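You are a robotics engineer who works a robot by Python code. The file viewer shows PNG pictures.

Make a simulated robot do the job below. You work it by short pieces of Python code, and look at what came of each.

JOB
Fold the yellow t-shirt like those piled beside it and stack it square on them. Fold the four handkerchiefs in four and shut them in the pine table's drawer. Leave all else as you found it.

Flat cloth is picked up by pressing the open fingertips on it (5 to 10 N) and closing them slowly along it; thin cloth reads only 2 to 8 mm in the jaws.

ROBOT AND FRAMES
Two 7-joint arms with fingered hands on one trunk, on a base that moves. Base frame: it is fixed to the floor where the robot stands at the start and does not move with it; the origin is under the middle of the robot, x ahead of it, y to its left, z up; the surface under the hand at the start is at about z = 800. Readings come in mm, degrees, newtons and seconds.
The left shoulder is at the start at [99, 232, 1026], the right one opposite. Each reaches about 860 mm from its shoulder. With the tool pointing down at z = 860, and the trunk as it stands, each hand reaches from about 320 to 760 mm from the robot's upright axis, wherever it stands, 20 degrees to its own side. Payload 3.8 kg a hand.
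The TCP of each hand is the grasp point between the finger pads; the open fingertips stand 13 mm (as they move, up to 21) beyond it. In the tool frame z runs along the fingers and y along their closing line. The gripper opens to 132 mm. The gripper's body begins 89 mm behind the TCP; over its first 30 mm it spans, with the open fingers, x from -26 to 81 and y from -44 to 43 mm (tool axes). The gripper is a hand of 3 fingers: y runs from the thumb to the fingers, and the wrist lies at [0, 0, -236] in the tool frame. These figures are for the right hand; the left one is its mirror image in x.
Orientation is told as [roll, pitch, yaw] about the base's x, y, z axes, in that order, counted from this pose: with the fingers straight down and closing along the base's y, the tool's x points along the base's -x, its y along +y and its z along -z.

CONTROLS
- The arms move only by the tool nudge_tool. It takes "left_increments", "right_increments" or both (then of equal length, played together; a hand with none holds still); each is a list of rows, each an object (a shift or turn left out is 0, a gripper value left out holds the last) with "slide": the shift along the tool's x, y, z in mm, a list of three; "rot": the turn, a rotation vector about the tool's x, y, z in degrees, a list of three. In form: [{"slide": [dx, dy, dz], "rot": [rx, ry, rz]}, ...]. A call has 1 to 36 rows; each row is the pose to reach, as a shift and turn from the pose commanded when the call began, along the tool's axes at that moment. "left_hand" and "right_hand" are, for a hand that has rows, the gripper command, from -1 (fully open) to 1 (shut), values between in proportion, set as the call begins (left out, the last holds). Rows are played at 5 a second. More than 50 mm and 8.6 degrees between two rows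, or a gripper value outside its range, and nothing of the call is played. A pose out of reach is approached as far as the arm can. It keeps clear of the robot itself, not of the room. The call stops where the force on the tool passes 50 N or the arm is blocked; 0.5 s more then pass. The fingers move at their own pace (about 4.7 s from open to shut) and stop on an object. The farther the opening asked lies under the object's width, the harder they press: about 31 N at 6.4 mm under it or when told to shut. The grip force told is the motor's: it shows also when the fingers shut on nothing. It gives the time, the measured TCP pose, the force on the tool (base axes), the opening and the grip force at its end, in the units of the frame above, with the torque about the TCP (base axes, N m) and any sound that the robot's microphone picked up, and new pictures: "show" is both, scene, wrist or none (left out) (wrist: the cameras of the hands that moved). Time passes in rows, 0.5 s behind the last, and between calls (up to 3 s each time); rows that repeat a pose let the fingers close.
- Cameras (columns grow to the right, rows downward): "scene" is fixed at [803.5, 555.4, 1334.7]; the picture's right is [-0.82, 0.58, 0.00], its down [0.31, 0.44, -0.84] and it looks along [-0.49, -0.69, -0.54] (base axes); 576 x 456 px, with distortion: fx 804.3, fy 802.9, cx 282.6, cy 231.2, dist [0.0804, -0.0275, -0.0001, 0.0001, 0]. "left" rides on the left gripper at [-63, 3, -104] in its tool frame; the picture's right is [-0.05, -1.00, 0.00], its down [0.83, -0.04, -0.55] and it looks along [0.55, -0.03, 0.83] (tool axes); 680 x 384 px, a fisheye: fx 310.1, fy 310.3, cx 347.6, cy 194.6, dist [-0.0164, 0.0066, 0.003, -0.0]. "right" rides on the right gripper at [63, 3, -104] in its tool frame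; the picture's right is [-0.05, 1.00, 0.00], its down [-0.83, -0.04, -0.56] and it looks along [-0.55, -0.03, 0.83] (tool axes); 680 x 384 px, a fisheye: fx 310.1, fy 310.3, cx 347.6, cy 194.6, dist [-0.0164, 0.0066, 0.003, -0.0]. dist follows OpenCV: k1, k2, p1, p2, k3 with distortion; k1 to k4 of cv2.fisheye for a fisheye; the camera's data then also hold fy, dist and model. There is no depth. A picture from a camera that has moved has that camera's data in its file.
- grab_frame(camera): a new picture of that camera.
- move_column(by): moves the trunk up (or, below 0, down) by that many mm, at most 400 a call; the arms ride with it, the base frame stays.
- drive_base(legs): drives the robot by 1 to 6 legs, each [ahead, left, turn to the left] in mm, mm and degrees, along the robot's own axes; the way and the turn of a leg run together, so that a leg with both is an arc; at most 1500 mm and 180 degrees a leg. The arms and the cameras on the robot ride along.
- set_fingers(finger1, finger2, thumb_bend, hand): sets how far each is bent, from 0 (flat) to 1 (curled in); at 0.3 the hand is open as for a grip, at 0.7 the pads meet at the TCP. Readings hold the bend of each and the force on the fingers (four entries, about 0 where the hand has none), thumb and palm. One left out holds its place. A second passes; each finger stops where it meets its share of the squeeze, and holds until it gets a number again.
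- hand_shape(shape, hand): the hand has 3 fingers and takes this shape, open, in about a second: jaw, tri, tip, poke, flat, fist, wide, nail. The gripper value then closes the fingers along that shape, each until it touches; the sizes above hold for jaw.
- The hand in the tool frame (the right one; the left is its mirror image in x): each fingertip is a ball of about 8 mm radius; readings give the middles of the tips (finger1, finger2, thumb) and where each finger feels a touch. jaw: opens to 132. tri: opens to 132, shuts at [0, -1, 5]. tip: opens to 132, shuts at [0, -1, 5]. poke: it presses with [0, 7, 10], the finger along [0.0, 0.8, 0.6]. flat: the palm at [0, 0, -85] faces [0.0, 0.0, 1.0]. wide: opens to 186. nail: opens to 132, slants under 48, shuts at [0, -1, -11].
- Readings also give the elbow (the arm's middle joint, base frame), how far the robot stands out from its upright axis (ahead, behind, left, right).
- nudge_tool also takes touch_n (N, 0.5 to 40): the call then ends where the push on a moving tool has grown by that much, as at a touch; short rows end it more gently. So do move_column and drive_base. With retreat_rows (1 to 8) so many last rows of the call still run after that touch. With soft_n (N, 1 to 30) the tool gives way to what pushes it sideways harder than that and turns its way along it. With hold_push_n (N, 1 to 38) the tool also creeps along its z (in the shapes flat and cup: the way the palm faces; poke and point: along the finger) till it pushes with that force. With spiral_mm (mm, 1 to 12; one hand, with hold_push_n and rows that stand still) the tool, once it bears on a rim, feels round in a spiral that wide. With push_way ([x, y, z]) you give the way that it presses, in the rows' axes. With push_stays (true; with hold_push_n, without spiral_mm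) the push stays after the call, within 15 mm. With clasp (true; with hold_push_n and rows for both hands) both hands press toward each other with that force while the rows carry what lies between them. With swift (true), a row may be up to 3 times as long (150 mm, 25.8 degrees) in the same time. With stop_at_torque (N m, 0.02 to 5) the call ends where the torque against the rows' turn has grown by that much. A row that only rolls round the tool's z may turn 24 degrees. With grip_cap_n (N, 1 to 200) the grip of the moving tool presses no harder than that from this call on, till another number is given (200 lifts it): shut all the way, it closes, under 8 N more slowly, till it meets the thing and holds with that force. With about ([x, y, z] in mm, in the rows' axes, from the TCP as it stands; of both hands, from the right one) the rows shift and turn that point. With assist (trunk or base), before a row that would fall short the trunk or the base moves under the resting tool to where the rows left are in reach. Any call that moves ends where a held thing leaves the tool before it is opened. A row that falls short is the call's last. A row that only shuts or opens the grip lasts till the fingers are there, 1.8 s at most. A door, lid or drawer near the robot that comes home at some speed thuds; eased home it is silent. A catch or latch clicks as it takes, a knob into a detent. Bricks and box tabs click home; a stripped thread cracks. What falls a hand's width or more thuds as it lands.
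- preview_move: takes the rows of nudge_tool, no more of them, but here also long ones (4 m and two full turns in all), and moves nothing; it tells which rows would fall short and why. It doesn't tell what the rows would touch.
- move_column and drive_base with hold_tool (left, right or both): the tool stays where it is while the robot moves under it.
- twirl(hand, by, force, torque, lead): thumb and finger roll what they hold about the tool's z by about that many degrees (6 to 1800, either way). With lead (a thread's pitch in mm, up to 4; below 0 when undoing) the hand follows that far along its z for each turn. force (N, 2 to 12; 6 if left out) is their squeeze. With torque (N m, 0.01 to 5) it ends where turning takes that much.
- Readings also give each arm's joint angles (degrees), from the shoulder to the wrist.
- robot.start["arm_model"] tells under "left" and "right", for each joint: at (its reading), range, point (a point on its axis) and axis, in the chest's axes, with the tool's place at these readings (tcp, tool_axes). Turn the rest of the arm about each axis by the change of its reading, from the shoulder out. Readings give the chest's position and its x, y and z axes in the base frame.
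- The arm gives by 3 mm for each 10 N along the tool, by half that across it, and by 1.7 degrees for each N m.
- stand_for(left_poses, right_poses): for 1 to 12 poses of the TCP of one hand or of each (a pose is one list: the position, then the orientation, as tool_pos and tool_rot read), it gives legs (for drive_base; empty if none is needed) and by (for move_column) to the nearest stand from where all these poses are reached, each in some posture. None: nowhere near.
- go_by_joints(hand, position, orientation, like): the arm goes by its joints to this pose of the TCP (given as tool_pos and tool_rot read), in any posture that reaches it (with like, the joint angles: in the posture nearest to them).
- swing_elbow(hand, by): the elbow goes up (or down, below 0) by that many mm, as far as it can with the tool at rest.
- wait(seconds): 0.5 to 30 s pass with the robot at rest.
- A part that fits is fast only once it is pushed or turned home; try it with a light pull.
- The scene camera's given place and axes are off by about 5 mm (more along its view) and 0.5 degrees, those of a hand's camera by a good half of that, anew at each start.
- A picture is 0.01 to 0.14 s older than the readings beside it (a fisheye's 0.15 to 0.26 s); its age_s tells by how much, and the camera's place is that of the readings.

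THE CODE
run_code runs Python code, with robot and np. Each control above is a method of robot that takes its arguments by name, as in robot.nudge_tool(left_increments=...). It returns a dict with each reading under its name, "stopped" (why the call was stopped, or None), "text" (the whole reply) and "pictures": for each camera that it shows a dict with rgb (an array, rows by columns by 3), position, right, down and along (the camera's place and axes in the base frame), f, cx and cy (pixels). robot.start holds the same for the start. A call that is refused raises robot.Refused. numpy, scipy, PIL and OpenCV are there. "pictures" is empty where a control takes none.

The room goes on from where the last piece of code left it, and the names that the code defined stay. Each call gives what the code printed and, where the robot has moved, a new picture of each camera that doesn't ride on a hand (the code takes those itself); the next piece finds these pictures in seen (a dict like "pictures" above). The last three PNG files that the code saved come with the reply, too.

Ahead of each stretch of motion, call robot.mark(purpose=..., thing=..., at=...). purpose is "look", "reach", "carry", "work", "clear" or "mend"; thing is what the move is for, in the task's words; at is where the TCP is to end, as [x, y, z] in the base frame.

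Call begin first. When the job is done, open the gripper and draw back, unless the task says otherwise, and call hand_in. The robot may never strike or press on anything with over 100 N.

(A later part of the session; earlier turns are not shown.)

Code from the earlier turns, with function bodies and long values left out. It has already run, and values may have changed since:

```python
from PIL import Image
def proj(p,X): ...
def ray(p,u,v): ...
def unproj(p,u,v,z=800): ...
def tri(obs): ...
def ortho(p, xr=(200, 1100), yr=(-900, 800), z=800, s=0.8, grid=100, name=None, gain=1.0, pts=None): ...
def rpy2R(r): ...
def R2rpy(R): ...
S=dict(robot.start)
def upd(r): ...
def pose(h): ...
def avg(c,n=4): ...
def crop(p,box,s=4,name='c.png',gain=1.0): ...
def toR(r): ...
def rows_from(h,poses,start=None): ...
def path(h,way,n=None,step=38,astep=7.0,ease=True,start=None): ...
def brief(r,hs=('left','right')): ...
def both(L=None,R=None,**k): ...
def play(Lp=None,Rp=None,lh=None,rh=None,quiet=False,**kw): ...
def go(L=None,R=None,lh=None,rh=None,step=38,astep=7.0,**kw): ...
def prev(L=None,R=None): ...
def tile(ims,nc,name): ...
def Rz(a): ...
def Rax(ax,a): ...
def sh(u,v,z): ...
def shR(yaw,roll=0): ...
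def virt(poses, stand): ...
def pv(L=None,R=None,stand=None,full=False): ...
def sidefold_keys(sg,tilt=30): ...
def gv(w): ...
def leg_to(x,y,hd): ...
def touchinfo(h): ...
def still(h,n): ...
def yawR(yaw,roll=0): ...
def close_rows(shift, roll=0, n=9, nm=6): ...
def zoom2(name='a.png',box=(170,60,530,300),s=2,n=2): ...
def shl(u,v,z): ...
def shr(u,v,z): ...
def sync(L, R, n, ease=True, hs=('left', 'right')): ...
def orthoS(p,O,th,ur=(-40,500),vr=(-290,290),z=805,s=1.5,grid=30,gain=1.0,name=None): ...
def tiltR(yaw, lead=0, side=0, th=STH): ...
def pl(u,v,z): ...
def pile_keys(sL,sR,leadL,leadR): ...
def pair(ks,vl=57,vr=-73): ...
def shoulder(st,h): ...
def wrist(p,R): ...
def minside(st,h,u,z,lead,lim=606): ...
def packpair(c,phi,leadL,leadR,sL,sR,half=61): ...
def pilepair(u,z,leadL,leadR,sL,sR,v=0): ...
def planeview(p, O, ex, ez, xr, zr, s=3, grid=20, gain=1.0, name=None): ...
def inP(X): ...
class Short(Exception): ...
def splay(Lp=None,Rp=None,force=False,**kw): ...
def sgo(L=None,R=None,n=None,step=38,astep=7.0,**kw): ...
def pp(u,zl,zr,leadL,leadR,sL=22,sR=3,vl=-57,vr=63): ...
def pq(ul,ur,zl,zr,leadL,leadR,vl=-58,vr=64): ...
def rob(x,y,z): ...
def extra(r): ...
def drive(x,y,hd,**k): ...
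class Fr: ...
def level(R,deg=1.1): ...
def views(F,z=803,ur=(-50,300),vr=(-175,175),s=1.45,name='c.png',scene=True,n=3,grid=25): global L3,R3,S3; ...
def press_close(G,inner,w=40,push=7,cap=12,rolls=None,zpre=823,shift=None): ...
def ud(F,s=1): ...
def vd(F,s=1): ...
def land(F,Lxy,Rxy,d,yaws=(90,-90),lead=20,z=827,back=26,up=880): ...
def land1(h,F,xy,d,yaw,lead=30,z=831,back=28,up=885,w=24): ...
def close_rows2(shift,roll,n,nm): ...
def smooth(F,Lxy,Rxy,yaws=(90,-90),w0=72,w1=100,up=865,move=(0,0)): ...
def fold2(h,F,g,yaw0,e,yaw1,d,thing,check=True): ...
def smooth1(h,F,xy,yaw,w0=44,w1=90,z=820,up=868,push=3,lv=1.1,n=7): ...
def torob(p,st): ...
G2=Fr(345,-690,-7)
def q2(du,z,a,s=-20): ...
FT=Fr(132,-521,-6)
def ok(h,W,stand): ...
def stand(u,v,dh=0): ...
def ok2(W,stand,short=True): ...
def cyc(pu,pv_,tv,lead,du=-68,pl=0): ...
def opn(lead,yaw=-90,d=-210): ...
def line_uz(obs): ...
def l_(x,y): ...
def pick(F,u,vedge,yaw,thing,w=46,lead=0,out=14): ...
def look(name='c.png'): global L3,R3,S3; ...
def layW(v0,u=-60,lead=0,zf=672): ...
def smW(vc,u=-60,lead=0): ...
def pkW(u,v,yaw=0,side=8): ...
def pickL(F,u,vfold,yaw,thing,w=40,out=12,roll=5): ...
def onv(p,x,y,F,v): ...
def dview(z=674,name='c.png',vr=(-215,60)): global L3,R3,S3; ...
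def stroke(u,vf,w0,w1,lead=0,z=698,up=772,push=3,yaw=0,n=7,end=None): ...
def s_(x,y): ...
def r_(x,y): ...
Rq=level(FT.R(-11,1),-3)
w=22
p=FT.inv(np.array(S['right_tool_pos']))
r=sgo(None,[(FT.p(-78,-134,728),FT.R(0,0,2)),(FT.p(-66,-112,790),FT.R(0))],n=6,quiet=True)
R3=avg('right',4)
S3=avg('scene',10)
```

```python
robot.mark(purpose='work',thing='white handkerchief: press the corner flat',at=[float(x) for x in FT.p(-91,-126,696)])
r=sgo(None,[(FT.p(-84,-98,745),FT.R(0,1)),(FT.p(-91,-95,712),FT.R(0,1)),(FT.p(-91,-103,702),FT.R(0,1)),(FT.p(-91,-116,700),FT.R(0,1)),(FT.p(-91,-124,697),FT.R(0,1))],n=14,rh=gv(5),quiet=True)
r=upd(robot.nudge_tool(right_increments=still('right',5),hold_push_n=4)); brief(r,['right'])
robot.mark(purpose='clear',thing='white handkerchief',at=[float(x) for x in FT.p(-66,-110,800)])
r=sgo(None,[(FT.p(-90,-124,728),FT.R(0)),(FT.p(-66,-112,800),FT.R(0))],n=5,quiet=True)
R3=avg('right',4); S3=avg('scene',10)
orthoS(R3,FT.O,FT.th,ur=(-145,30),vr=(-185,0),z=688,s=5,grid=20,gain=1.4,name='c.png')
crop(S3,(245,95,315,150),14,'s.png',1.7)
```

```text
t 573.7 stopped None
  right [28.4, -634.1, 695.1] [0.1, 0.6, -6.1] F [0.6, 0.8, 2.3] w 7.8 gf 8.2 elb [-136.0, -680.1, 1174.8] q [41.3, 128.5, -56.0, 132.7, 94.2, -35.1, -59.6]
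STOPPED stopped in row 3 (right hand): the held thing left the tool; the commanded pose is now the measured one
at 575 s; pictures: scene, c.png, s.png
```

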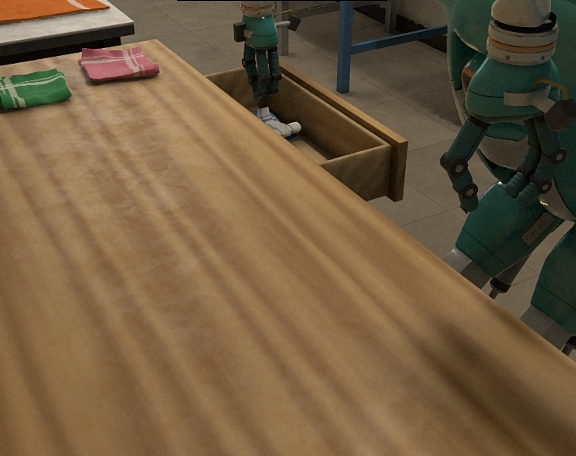

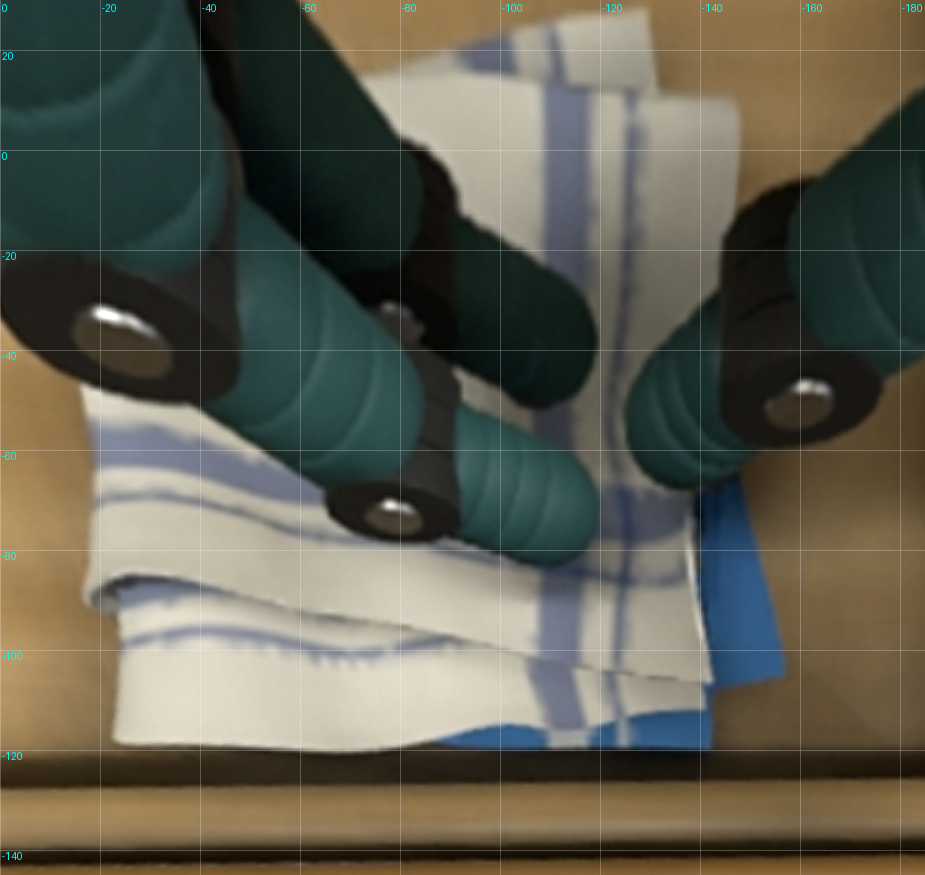

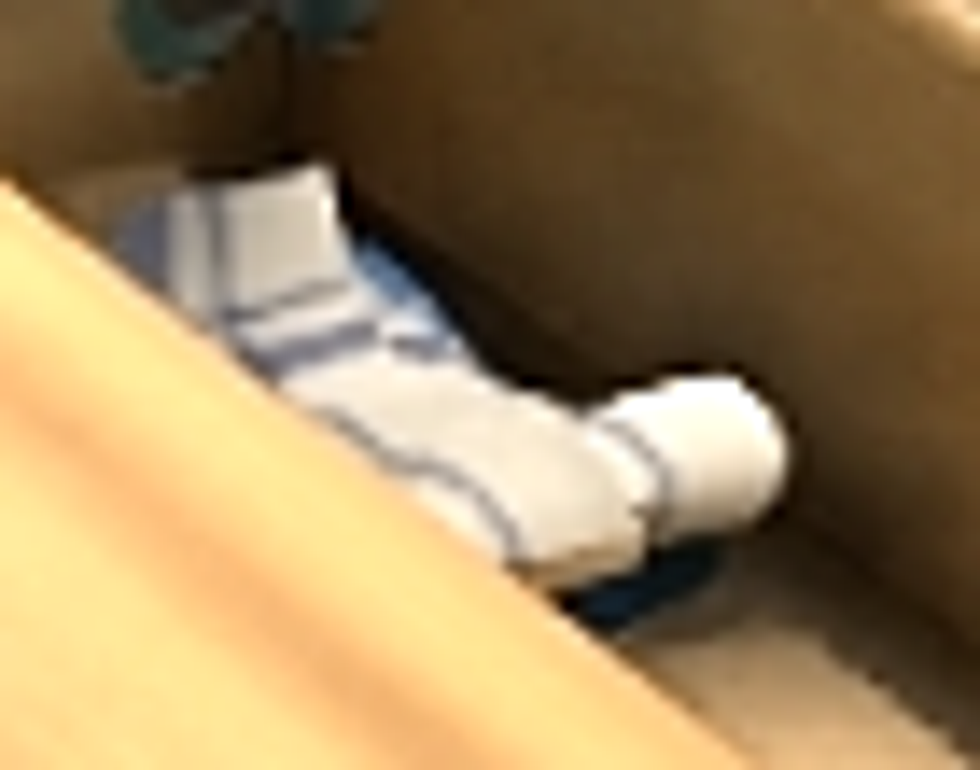

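```python
robot.mark(purpose='reach',thing='green handkerchief: closed side',at=[float(x) for x in G2.p(84,22,817)])
W=[(FT.p(-66,-116,820),FT.R(0)),(FT.p(-30,-116,880),FT.R(0)),(FT.p(120,-120,892),FT.R(0)),(FT.p(235,-122,880),FT.R(-1))]
r=sgo(None,W,n=15,rh=gv(34))
r=drive(*stand(-380,85),hold_tool='right')
print(FT.inv(np.r_[S['robot x, y, heading'][:2],0]), r['stopped'])
r=sgo(None,[(G2.p(84,24,862),G2.R(-1))],n=5)
R3=avg('right',4); L3=avg('left',3)
orthoS(R3,G2.O,G2.th,ur=(0,180),vr=(-120,90),z=808,s=4,grid=20,gain=1.3,name='c.png')
Image.fromarray(np.clip(L3['rgb']*1.1,0,255).astype(np.uint8)).resize((1360,768),Image.LANCZOS).save('l.png')
```

```text
t 578.5 stopped None
  right [353.1, -666.6, 881.1] [0.2, 0.2, -6.9] F [0.1, 0.3, 0.7] w 33.2 gf 0.0 elb [66.9, -652.0, 1034.0] q [102.9, 74.0, -46.5, 59.4, 81.8, -107.3, -80.3]
t 583.7 stopped None
  left [196.8, -151.3, 923.5] [0.3, 0.2, 73.7] F [-0.2, -0.3, -0.1] w 39.1 gf 0.0 elb [33.0, 97.0, 1130.9] q [138.6, 99.1, -87.2, 125.2, -66.5, 93.4, 45.2]
  right [352.0, -667.8, 880.4] [0.1, 0.2, -7.0] F [0.1, -0.2, 0.1] w 33.2 gf 0.1 elb [111.2, -812.1, 1014.9] q [107.1, 55.1, -46.7, 76.1, 81.8, -111.0, -46.2]
['robot x, y, heading: [-236.4, -397.8, -6.0]', 'stands out: [670.0, 280.0, 590.0, 460.0]', 'stops so far: 1']
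[-379.25977293   84.01681164    0.        ] None
t 585.0 stopped None
  right [430.9, -676.0, 862.7] [-0.1, 0.1, -7.9] F [-0.1, -0.2, 0.3] w 33.2 gf 0.1 elb [145.1, -741.0, 1042.0] q [117.5, 43.7, -59.1, 42.9, 79.8, -102.2, -63.6]
at 585 s; pictures: scene, c.png, l.png
```

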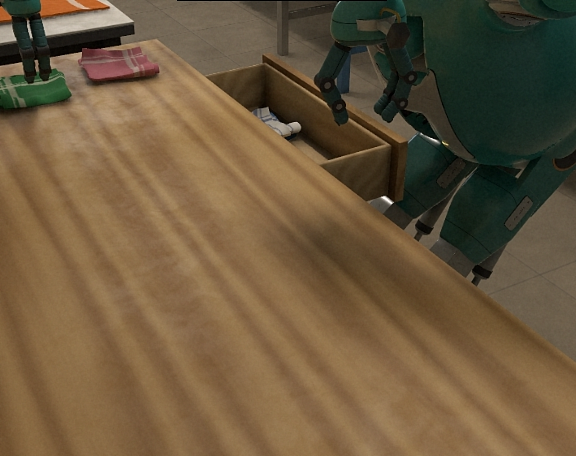

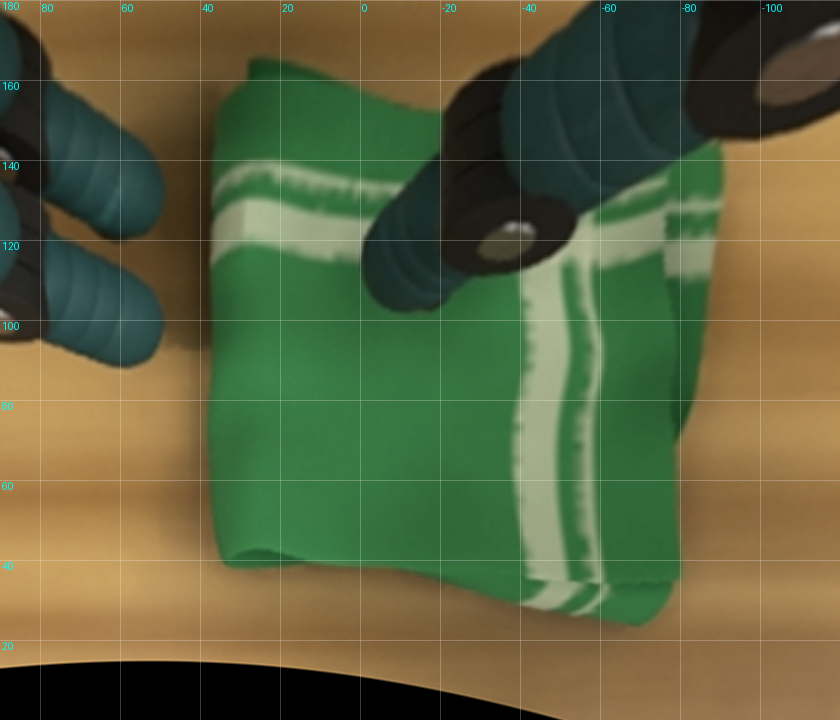

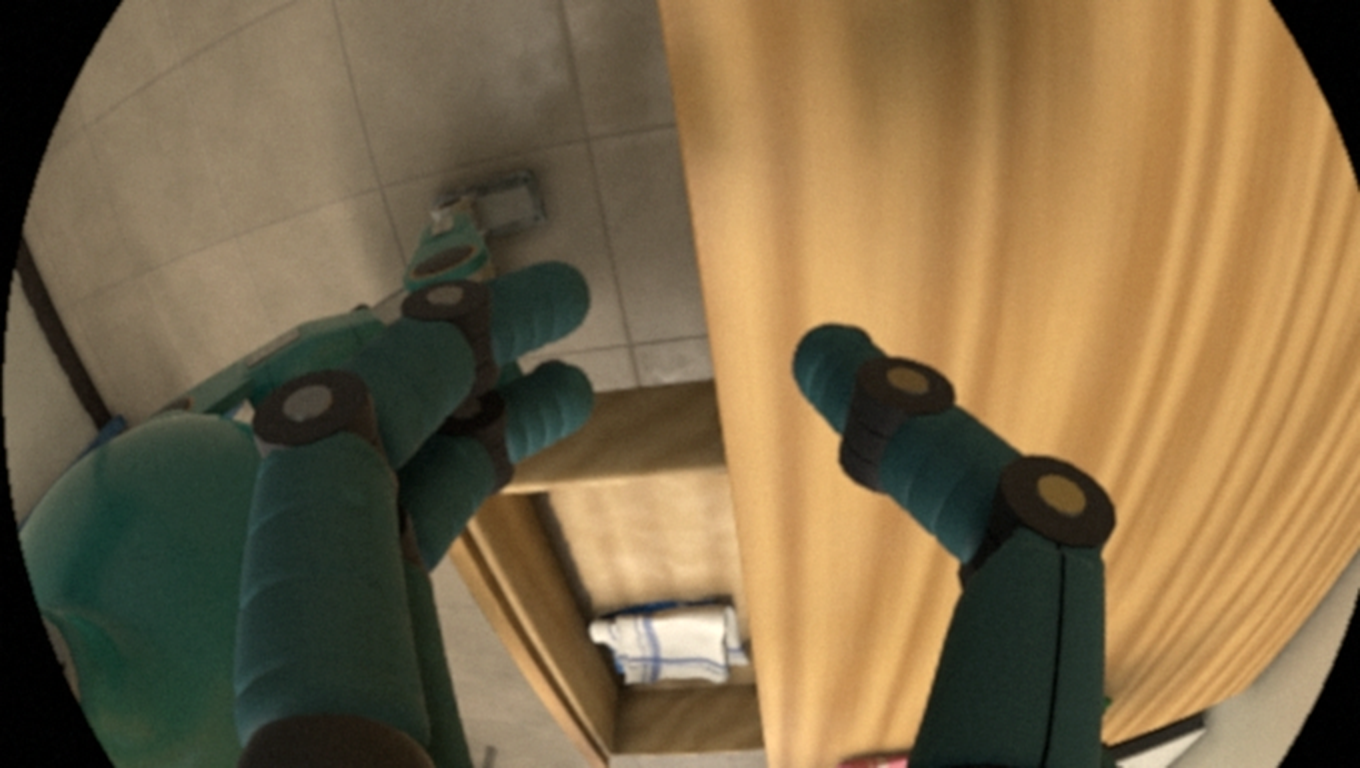

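```python
vt=pickL(G2,94,37,0,'green handkerchief',w=36,out=12,roll=3)
robot.mark(purpose='carry',thing='green handkerchief: into the drawer',at=[float(x) for x in FT.p(-58,110,700)])
r=sgo(None,[(G2.p(93,vt-5,850),G2.R(0,0,4)),(G2.p(90,vt-22,900),G2.R(0)),(G2.p(70,vt-25,955),G2.R(1))],n=8)
r=upd(robot.wait(seconds=0.5))
R3=avg('right',3); S3=avg('scene',4)
crop(S3,(0,0,150,130),6,'s.png',1.6); crop(R3,(190,0,480,300),3,'r.png',1.4)
```

```text
pressed [441.5, -678.3, 816.0] [-1.7, 0.2, 6.5] [0.1, 0.03, 0.05] [2.8, 1.7, 0.0, 0.1, 0.0, 0.0]
t 589.8 stopped None
  right [440.0, -691.5, 816.7] [-4.5, -0.1, -6.8] F [0.5, 1.6, 5.1] w 0.3 gf 0.3 elb [150.1, -727.9, 1021.8] q [115.0, 40.6, -61.2, 38.3, 75.4, -98.5, -67.5]
t 591.9 stopped None
  right [412.2, -714.5, 953.1] [-0.2, 0.2, -6.2] F [0.1, 0.0, 0.0] w 0.0 gf 13.9 elb [134.9, -751.9, 1085.9] q [124.4, 47.7, -55.4, 40.5, 78.0, -111.7, -70.0]
at 593 s; pictures: scene, s.png, r.png
```

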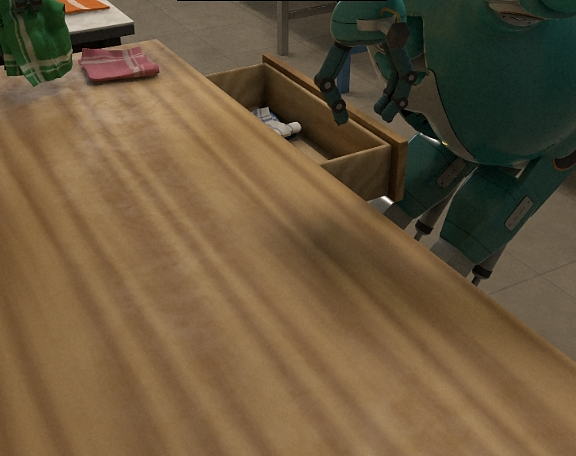

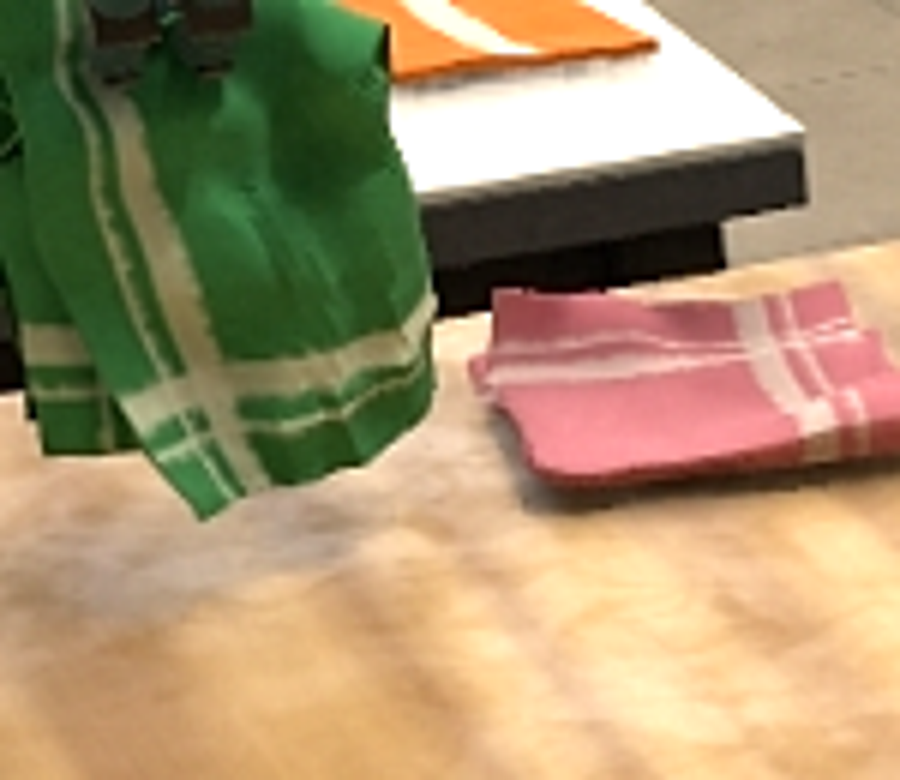

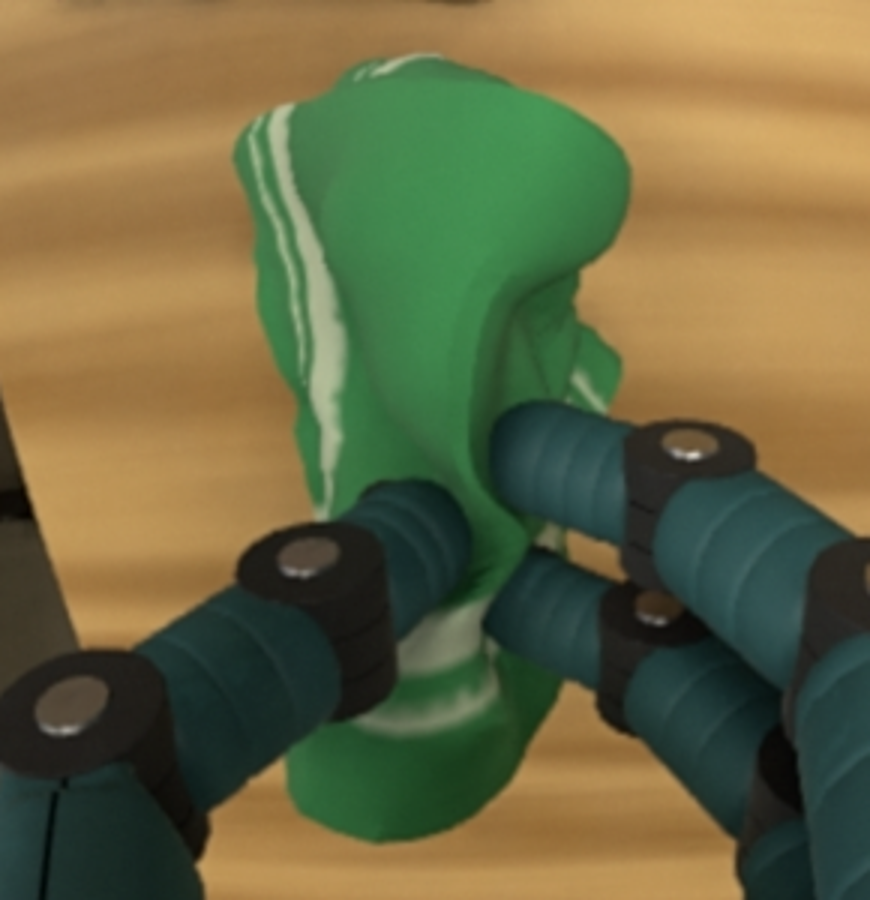

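```python
print(S['time'],S['right_tool_pos'],S['right_grip_width'],np.round(FT.inv(np.array(S['right_tool_pos'])),1))
W=[(FT.p(230,-70,962),FT.R(0)),(FT.p(110,0,962),FT.R(0)),(FT.p(-10,18,952),FT.R(0)),(FT.p(-58,20,905),FT.R(0))]
r=sgo(None,W,n=19)
S3=avg('scene',3); L3=avg('left',3); R3=avg('right',3)
crop(S3,(220,0,400,170),5,'s.png',1.7); crop(L3,(220,180,440,384),4,'l.png',1.4); crop(R3,(190,0,480,300),3,'r.png',1.4)
```

```text
592.6 [412.3, -714.6, 952.4] 0.0 [ 299.  -163.2  952.4]
t 596.7 stopped None
  right [76.8, -494.3, 903.2] [-0.4, 0.0, -6.4] F [0.1, 0.1, 0.0] w 0.0 gf 13.8 elb [103.9, -790.0, 1130.2] q [132.6, 57.9, -68.9, 133.5, 113.4, -89.9, 16.8]
at 598 s; pictures: scene, s.png, l.png, r.png
```

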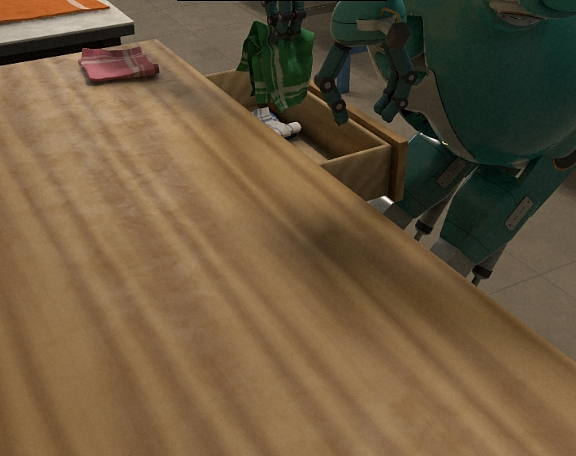

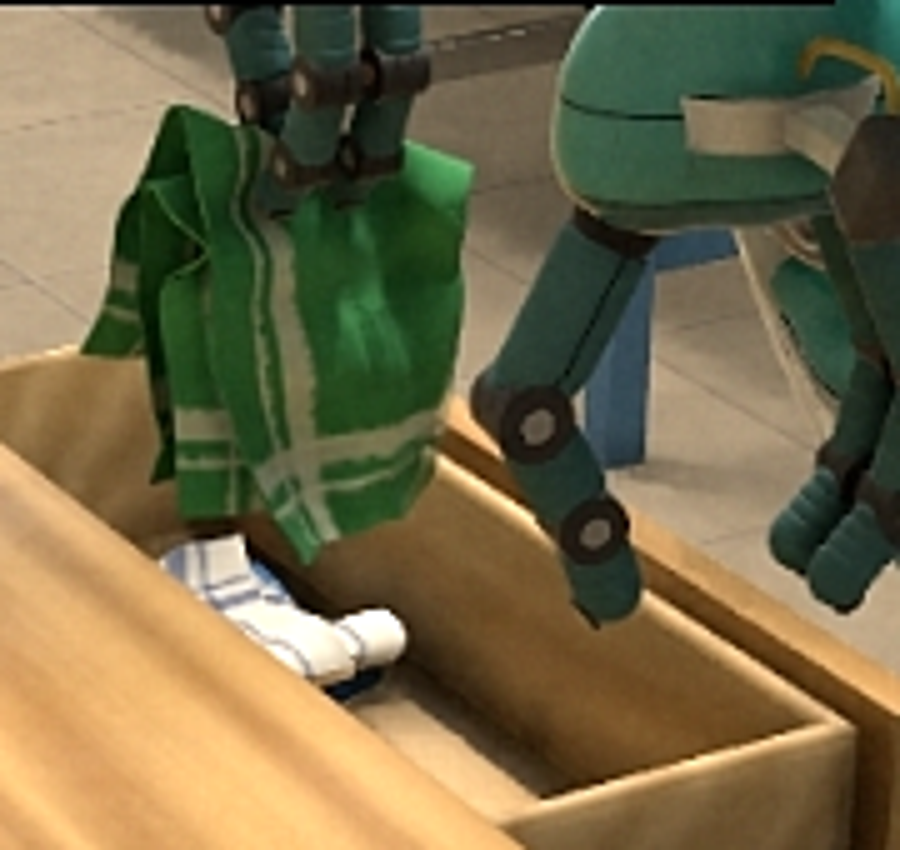

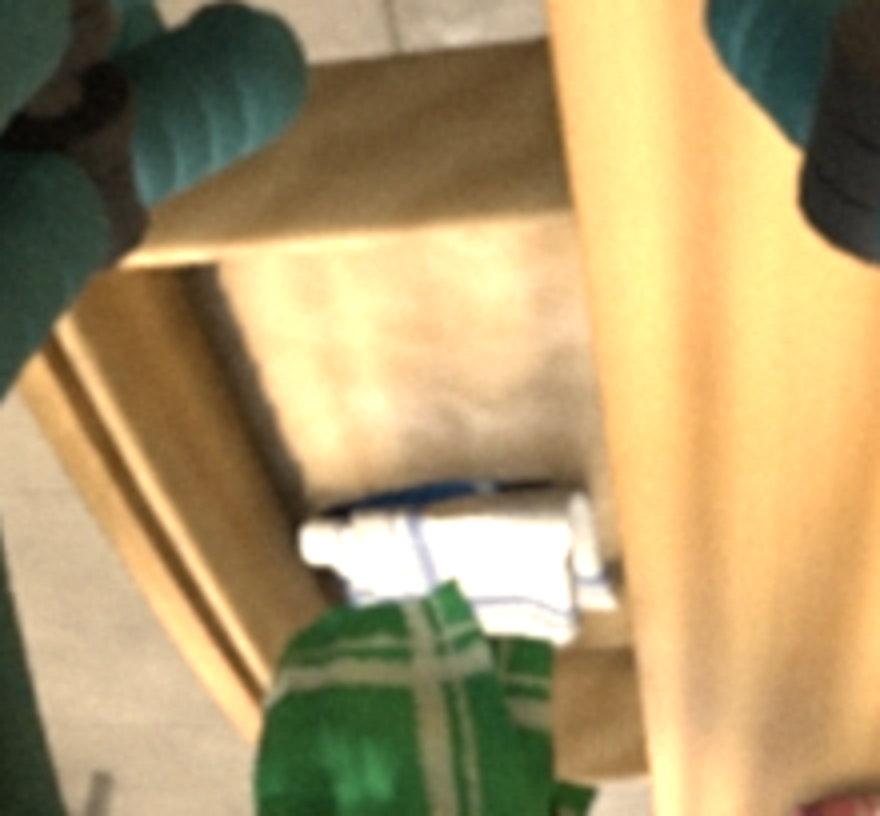

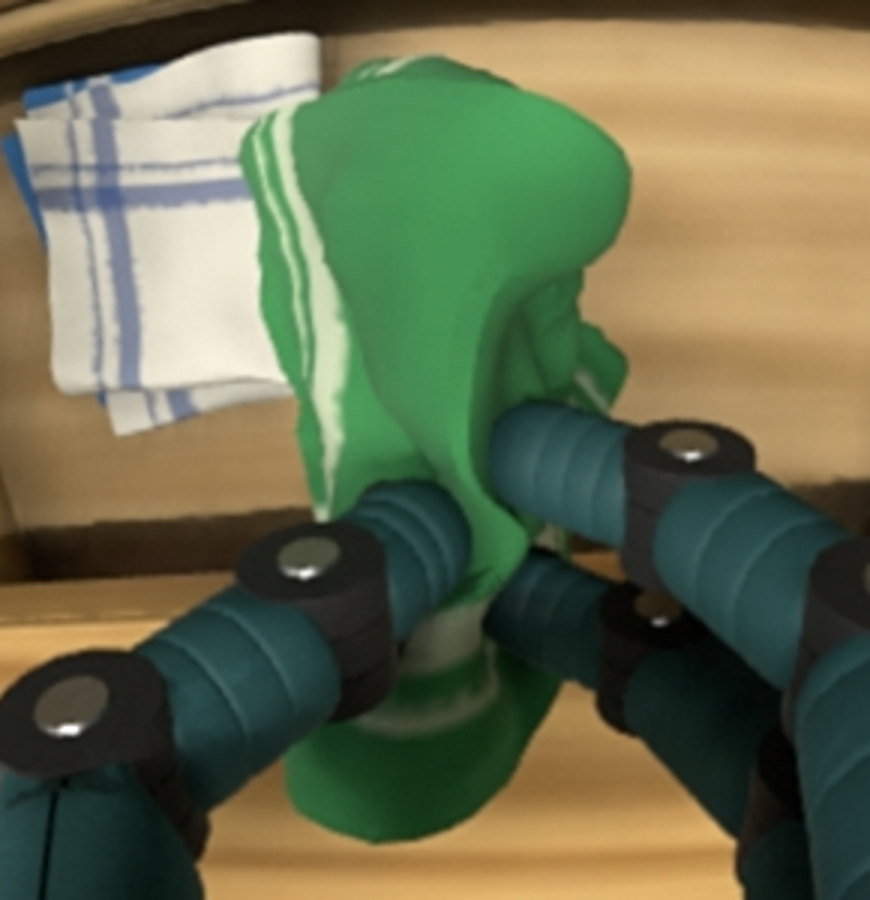

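```python
print(np.round(FT.inv(np.array(S['right_tool_pos'])),1))
for nm,a,b in (('bottom layer corner',(312,560),(455,582)),('inner corner',(182,518),(552,645)),('top corner',(83,352),(597,790)),('bottom near',(432,470),(285,655)),('white inner loop',(400,640),(305,540))):
    pa=(220+a[0]/5-0.4,a[1]/5-0.4); pb=(220+b[0]/4-0.4,180+b[1]/4-0.4)
    X=tri([(S3,*pa),(L3,*pb)]); print(nm,np.round(FT.inv(X[0]),1),np.round(X[1],1),' on v=25:',onv(S3,*pa,FT,35),onv(L3,*pb,FT,25))
print('right cam',[np.round(FT.inv(unproj(R3,190+x/3,y/3,z)),1) for x,y,z in ((627,365,785),(245,150,810),(420,58,800))])
```

```text
[-57.7  20.8 903.2]
bottom layer corner [-34.4  80.1 790.8] [7.8 7.8]  on v=25: [-64.   35.  758.8] [-42.   25.  764.7]
inner corner [ -3.6  50.  801.2] [7.8 7.8]  on v=25: [-14.3  35.  785. ] [ -4.7  25.  796.1]
top corner [  9.3  11.2 845.6] [5.8 5.8]  on v=25: [ 20.1  35.  849.7] [  9.9  25.  857.5]
bottom near [-107.1   34.2  791.5] [9.2 9.2]  on v=25: [-111.2   35.   781.8] [-106.9   25.   796.7]
white inner loop [-126.4  -22.2  698.4] [9.3 9.3]  on v=25: [-99.3  35.  720.5] [-105.1   25.   741.4]
right cam [array([-35.8,  57.5, 785. ]), array([-100.6,  -26.8,  810. ]), array([-116.4,   11.3,  800. ])]
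at 598 s; pictures: none, as the robot has not moved
```

```python
ks=[(6,850,0),(2,808,2),(10,794,5),(28,787,8),(48,783,11),(66,777,14)]
W=[(FT.p(-58,v,z),FT.R(0,0,a)) for v,z,a in ks]
r=sgo(None,W,n=13)
def dv2(z=676):
    global R3,L3,S3
    S3=avg('scene',4); L3=avg('left',3); R3=avg('right',3)
    crop(S3,(240,50,400,200),6,'s.png',1.9); crop(L3,(230,200,420,384),5,'l.png',1.4)
    orthoS(R3,FT.O,FT.th,ur=(-150,40),vr=(-40,215),z=z,s=4,grid=20,gain=1.5,name='c.png')
dv2()
```

```text
t 600.7 stopped None
  right [81.5, -449.4, 777.7] [-13.6, -0.5, -5.8] F [0.1, 0.1, 0.4] w 0.0 gf 14.4 elb [158.0, -679.0, 1062.1] q [126.3, 34.5, -85.0, 123.5, 97.4, -91.7, 25.5]
at 601 s; pictures: scene, s.png, l.png, c.png
```

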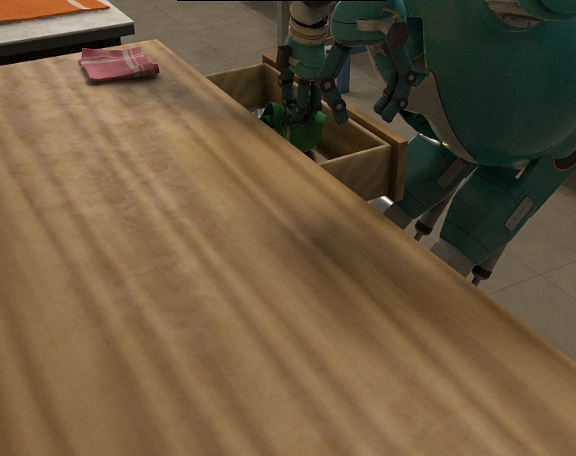

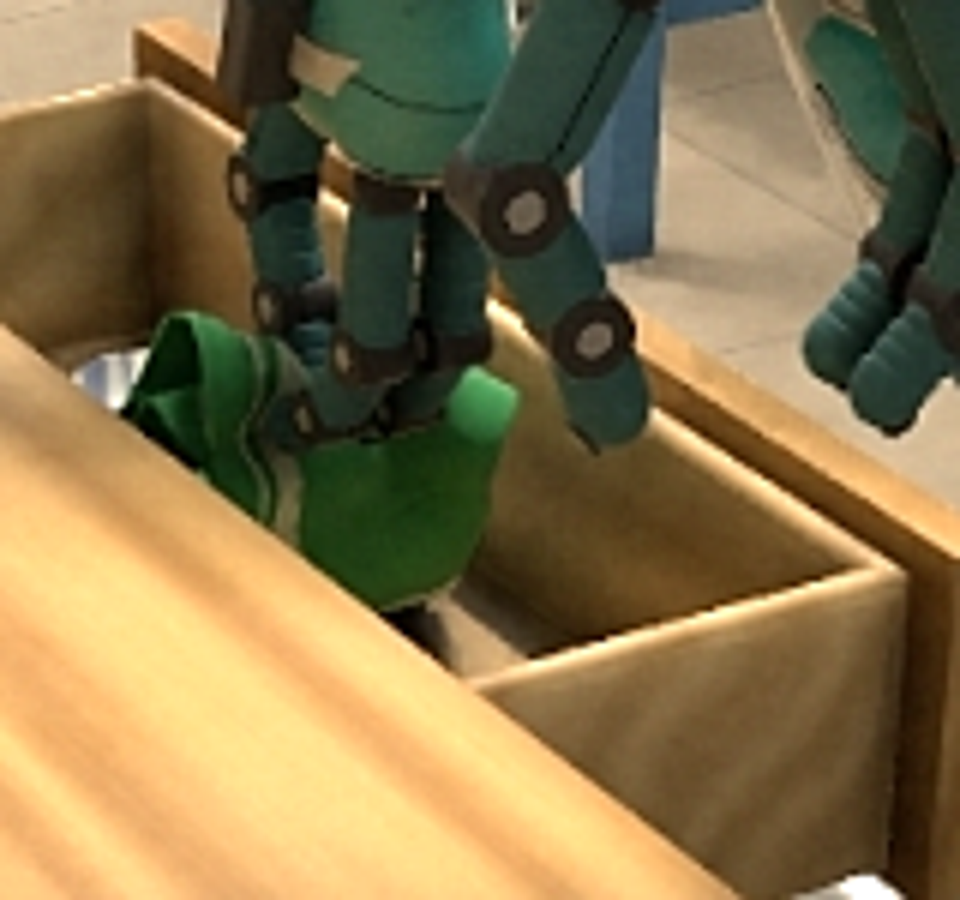

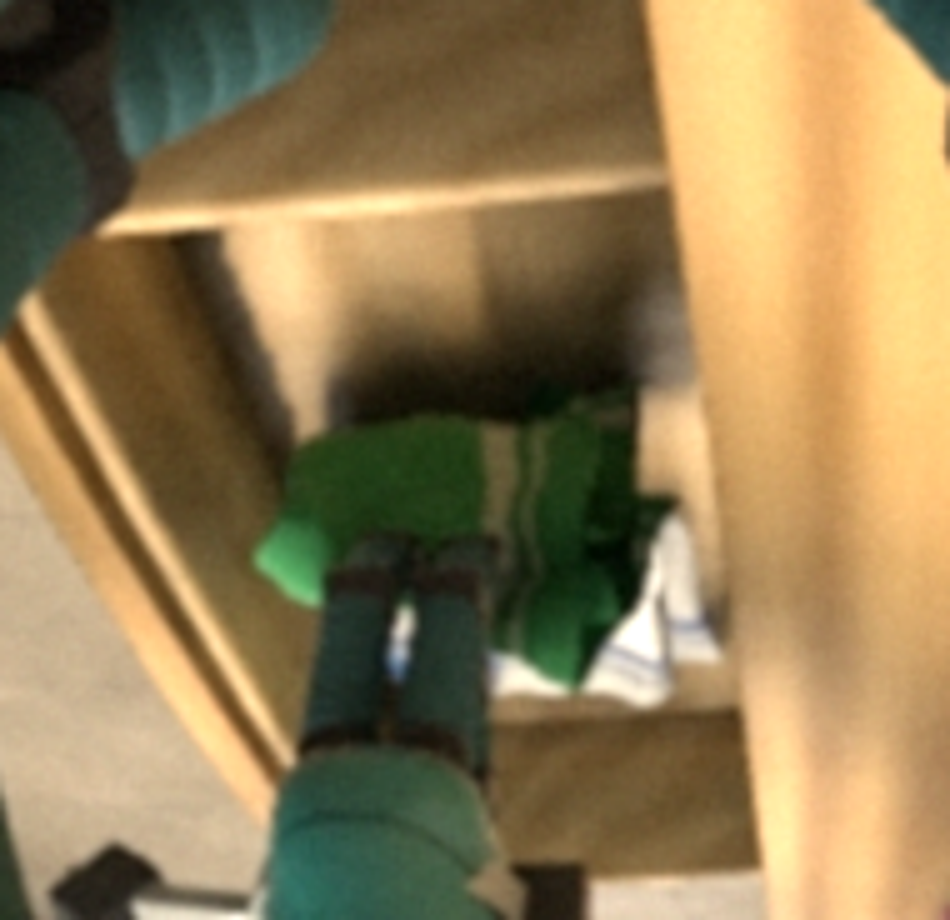

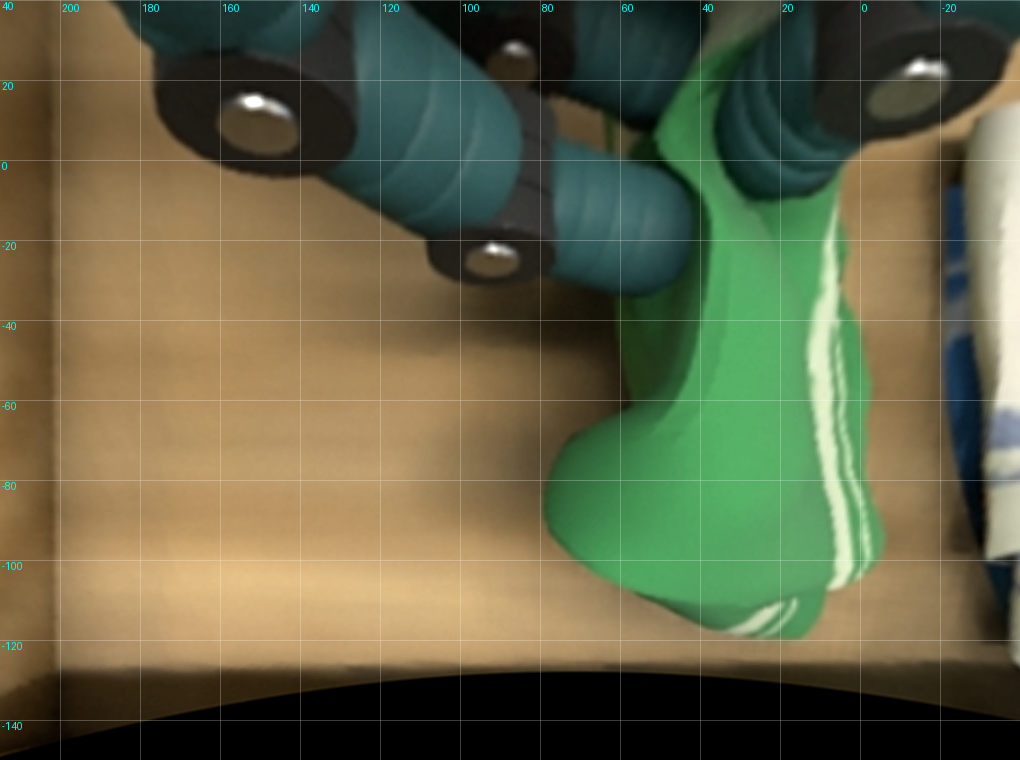

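```python
print([np.round(FT.inv(unproj(L3,230+x/5,200+y/5,678)),1) for x,y in ((635,400),(545,395),(672,500))])
ks=[(80,763,17),(92,742,19),(100,720,18),(103,704,12)]
W=[(FT.p(-58,v,z),FT.R(0,0,a)) for v,z,a in ks]
r=sgo(None,W,n=8,touch_n=5)
dv2(680)
```

```text
[array([ -3.2,  29.5, 678. ]), array([-33.4,  36. , 678. ]), array([  4.2, -30.4, 678. ])]
t 604.9 stopped None
  right [84.3, -412.2, 704.1] [-12.3, 0.1, -5.9] F [-0.1, 0.3, 0.7] w 0.0 gf 13.6 elb [162.0, -641.0, 1013.9] q [119.9, 25.7, -91.6, 115.1, 88.0, -86.3, 25.4]
at 605 s; pictures: scene, s.png, l.png, c.png
```

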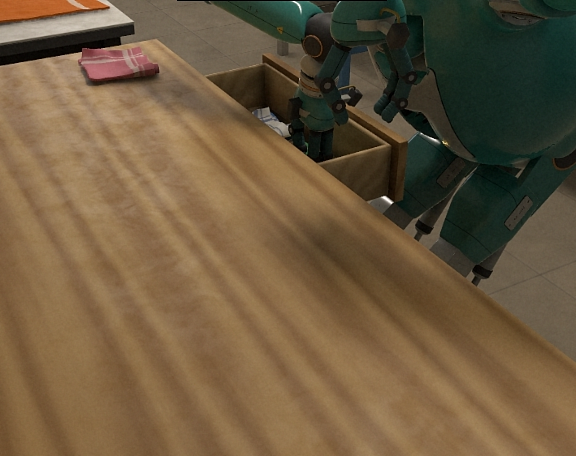

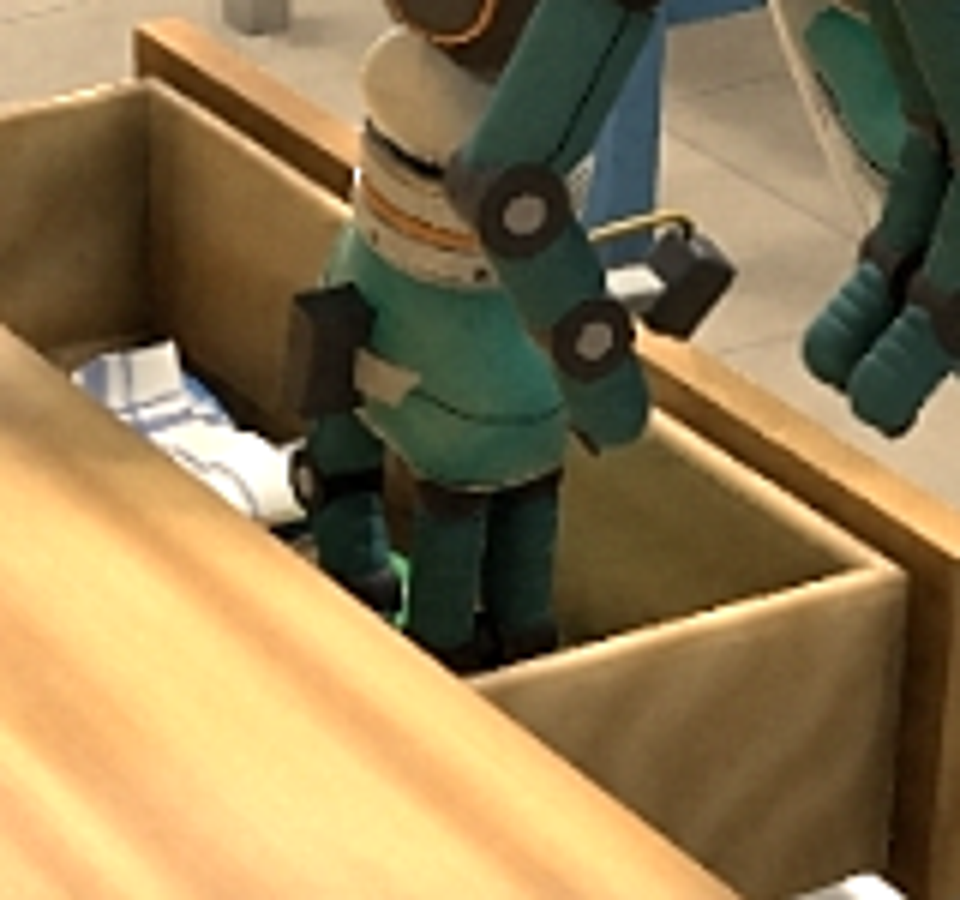

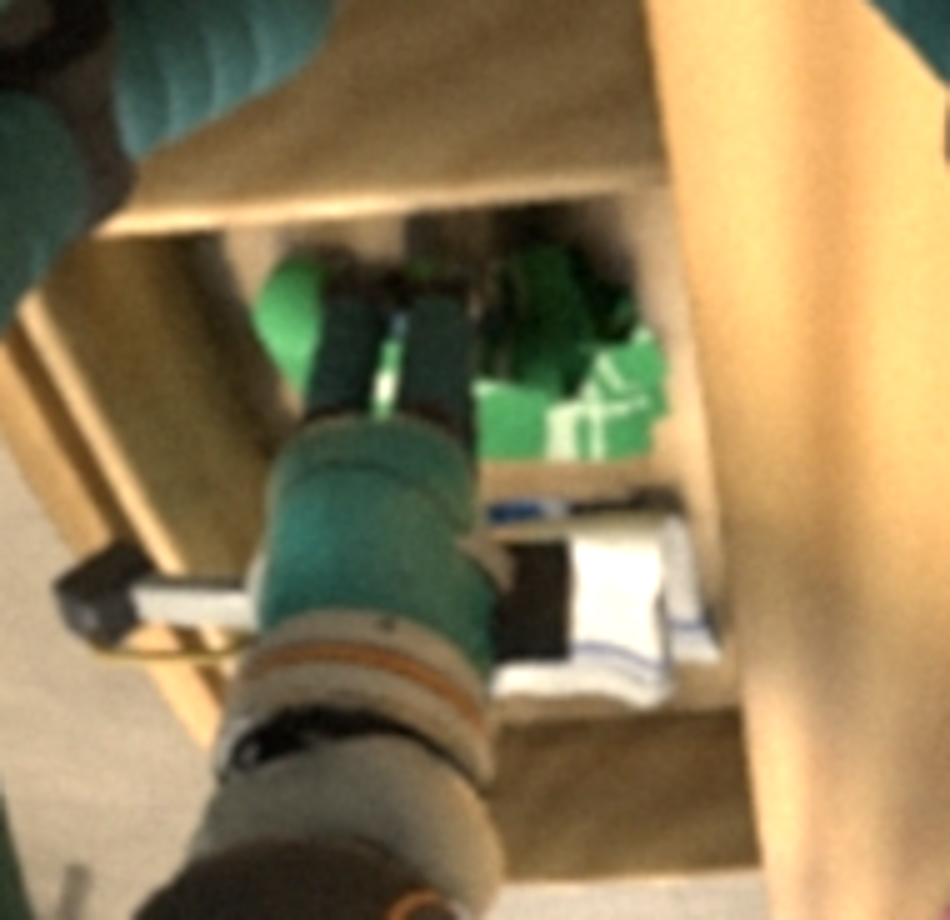

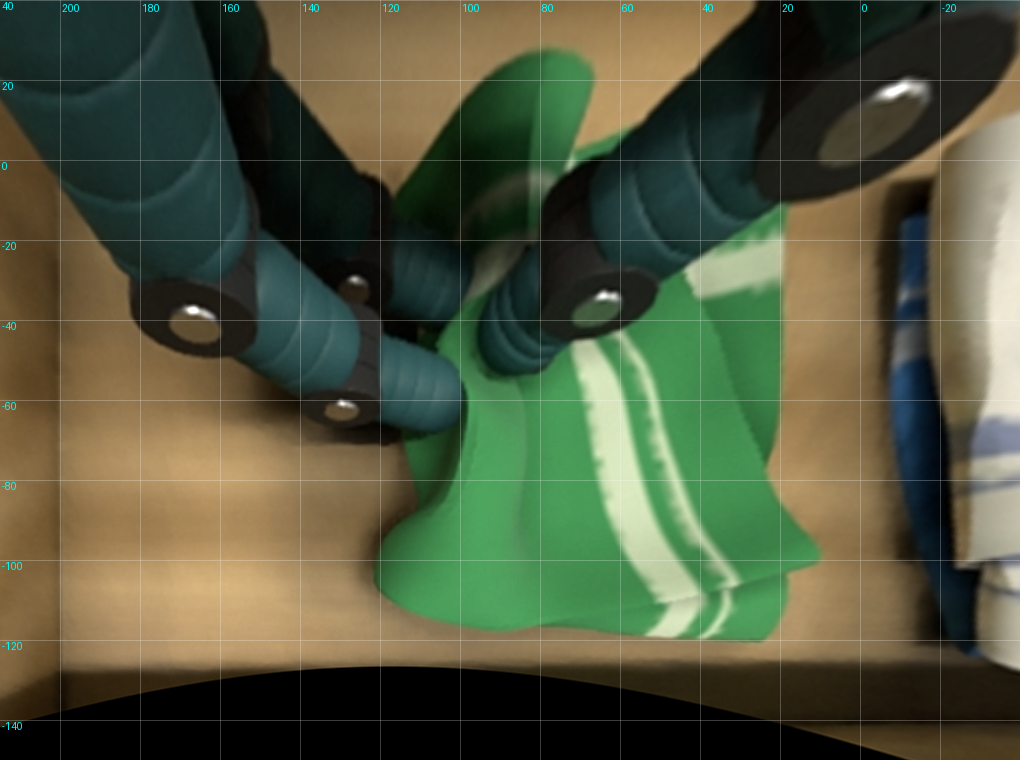

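```python
r=sgo(None,[(FT.p(-58,101,694),level(FT.R(-3),1))],n=3,quiet=True,touch_n=4)
r=upd(robot.nudge_tool(right_increments=still('right',3),hold_push_n=2)); brief(r,['right'])
robot.mark(purpose='clear',thing='green handkerchief: let go and spread the fold',at=[float(x) for x in FT.p(-60,85,785)])
r=upd(robot.nudge_tool(right_increments=still('right',8),right_hand=gv(44),hold_push_n=1.5)); brief(r,['right'])
p=FT.inv(np.array(S['right_tool_pos']))
r=sgo(None,[(FT.p(p[0],p[1],735),FT.R(-2)),(FT.p(-62,88,785),FT.R(0))],n=5,quiet=True)
dv2(680)
```

```text
STOPPED stopped in row 3 (right hand): the force on the tool changed by as much as was asked; the commanded pose now lies on the row's line, as far along as the tool got
t 606.8 stopped None
  right [85.0, -412.2, 701.2] [-7.1, 0.0, -7.1] F [-0.2, 0.3, 1.8] w 0.0 gf 13.5 elb [160.9, -664.1, 1009.0] q [118.1, 29.4, -90.8, 118.8, 84.4, -82.9, 26.8]
t 609.1 stopped None
  right [84.8, -412.6, 697.5] [-7.1, 0.0, -7.1] F [0.0, 0.1, 0.4] w 44.0 gf 0.0 elb [161.1, -664.1, 1007.1] q [117.8, 29.3, -91.1, 118.6, 83.9, -82.7, 26.8]
at 611 s; pictures: scene, s.png, l.png, c.png
```

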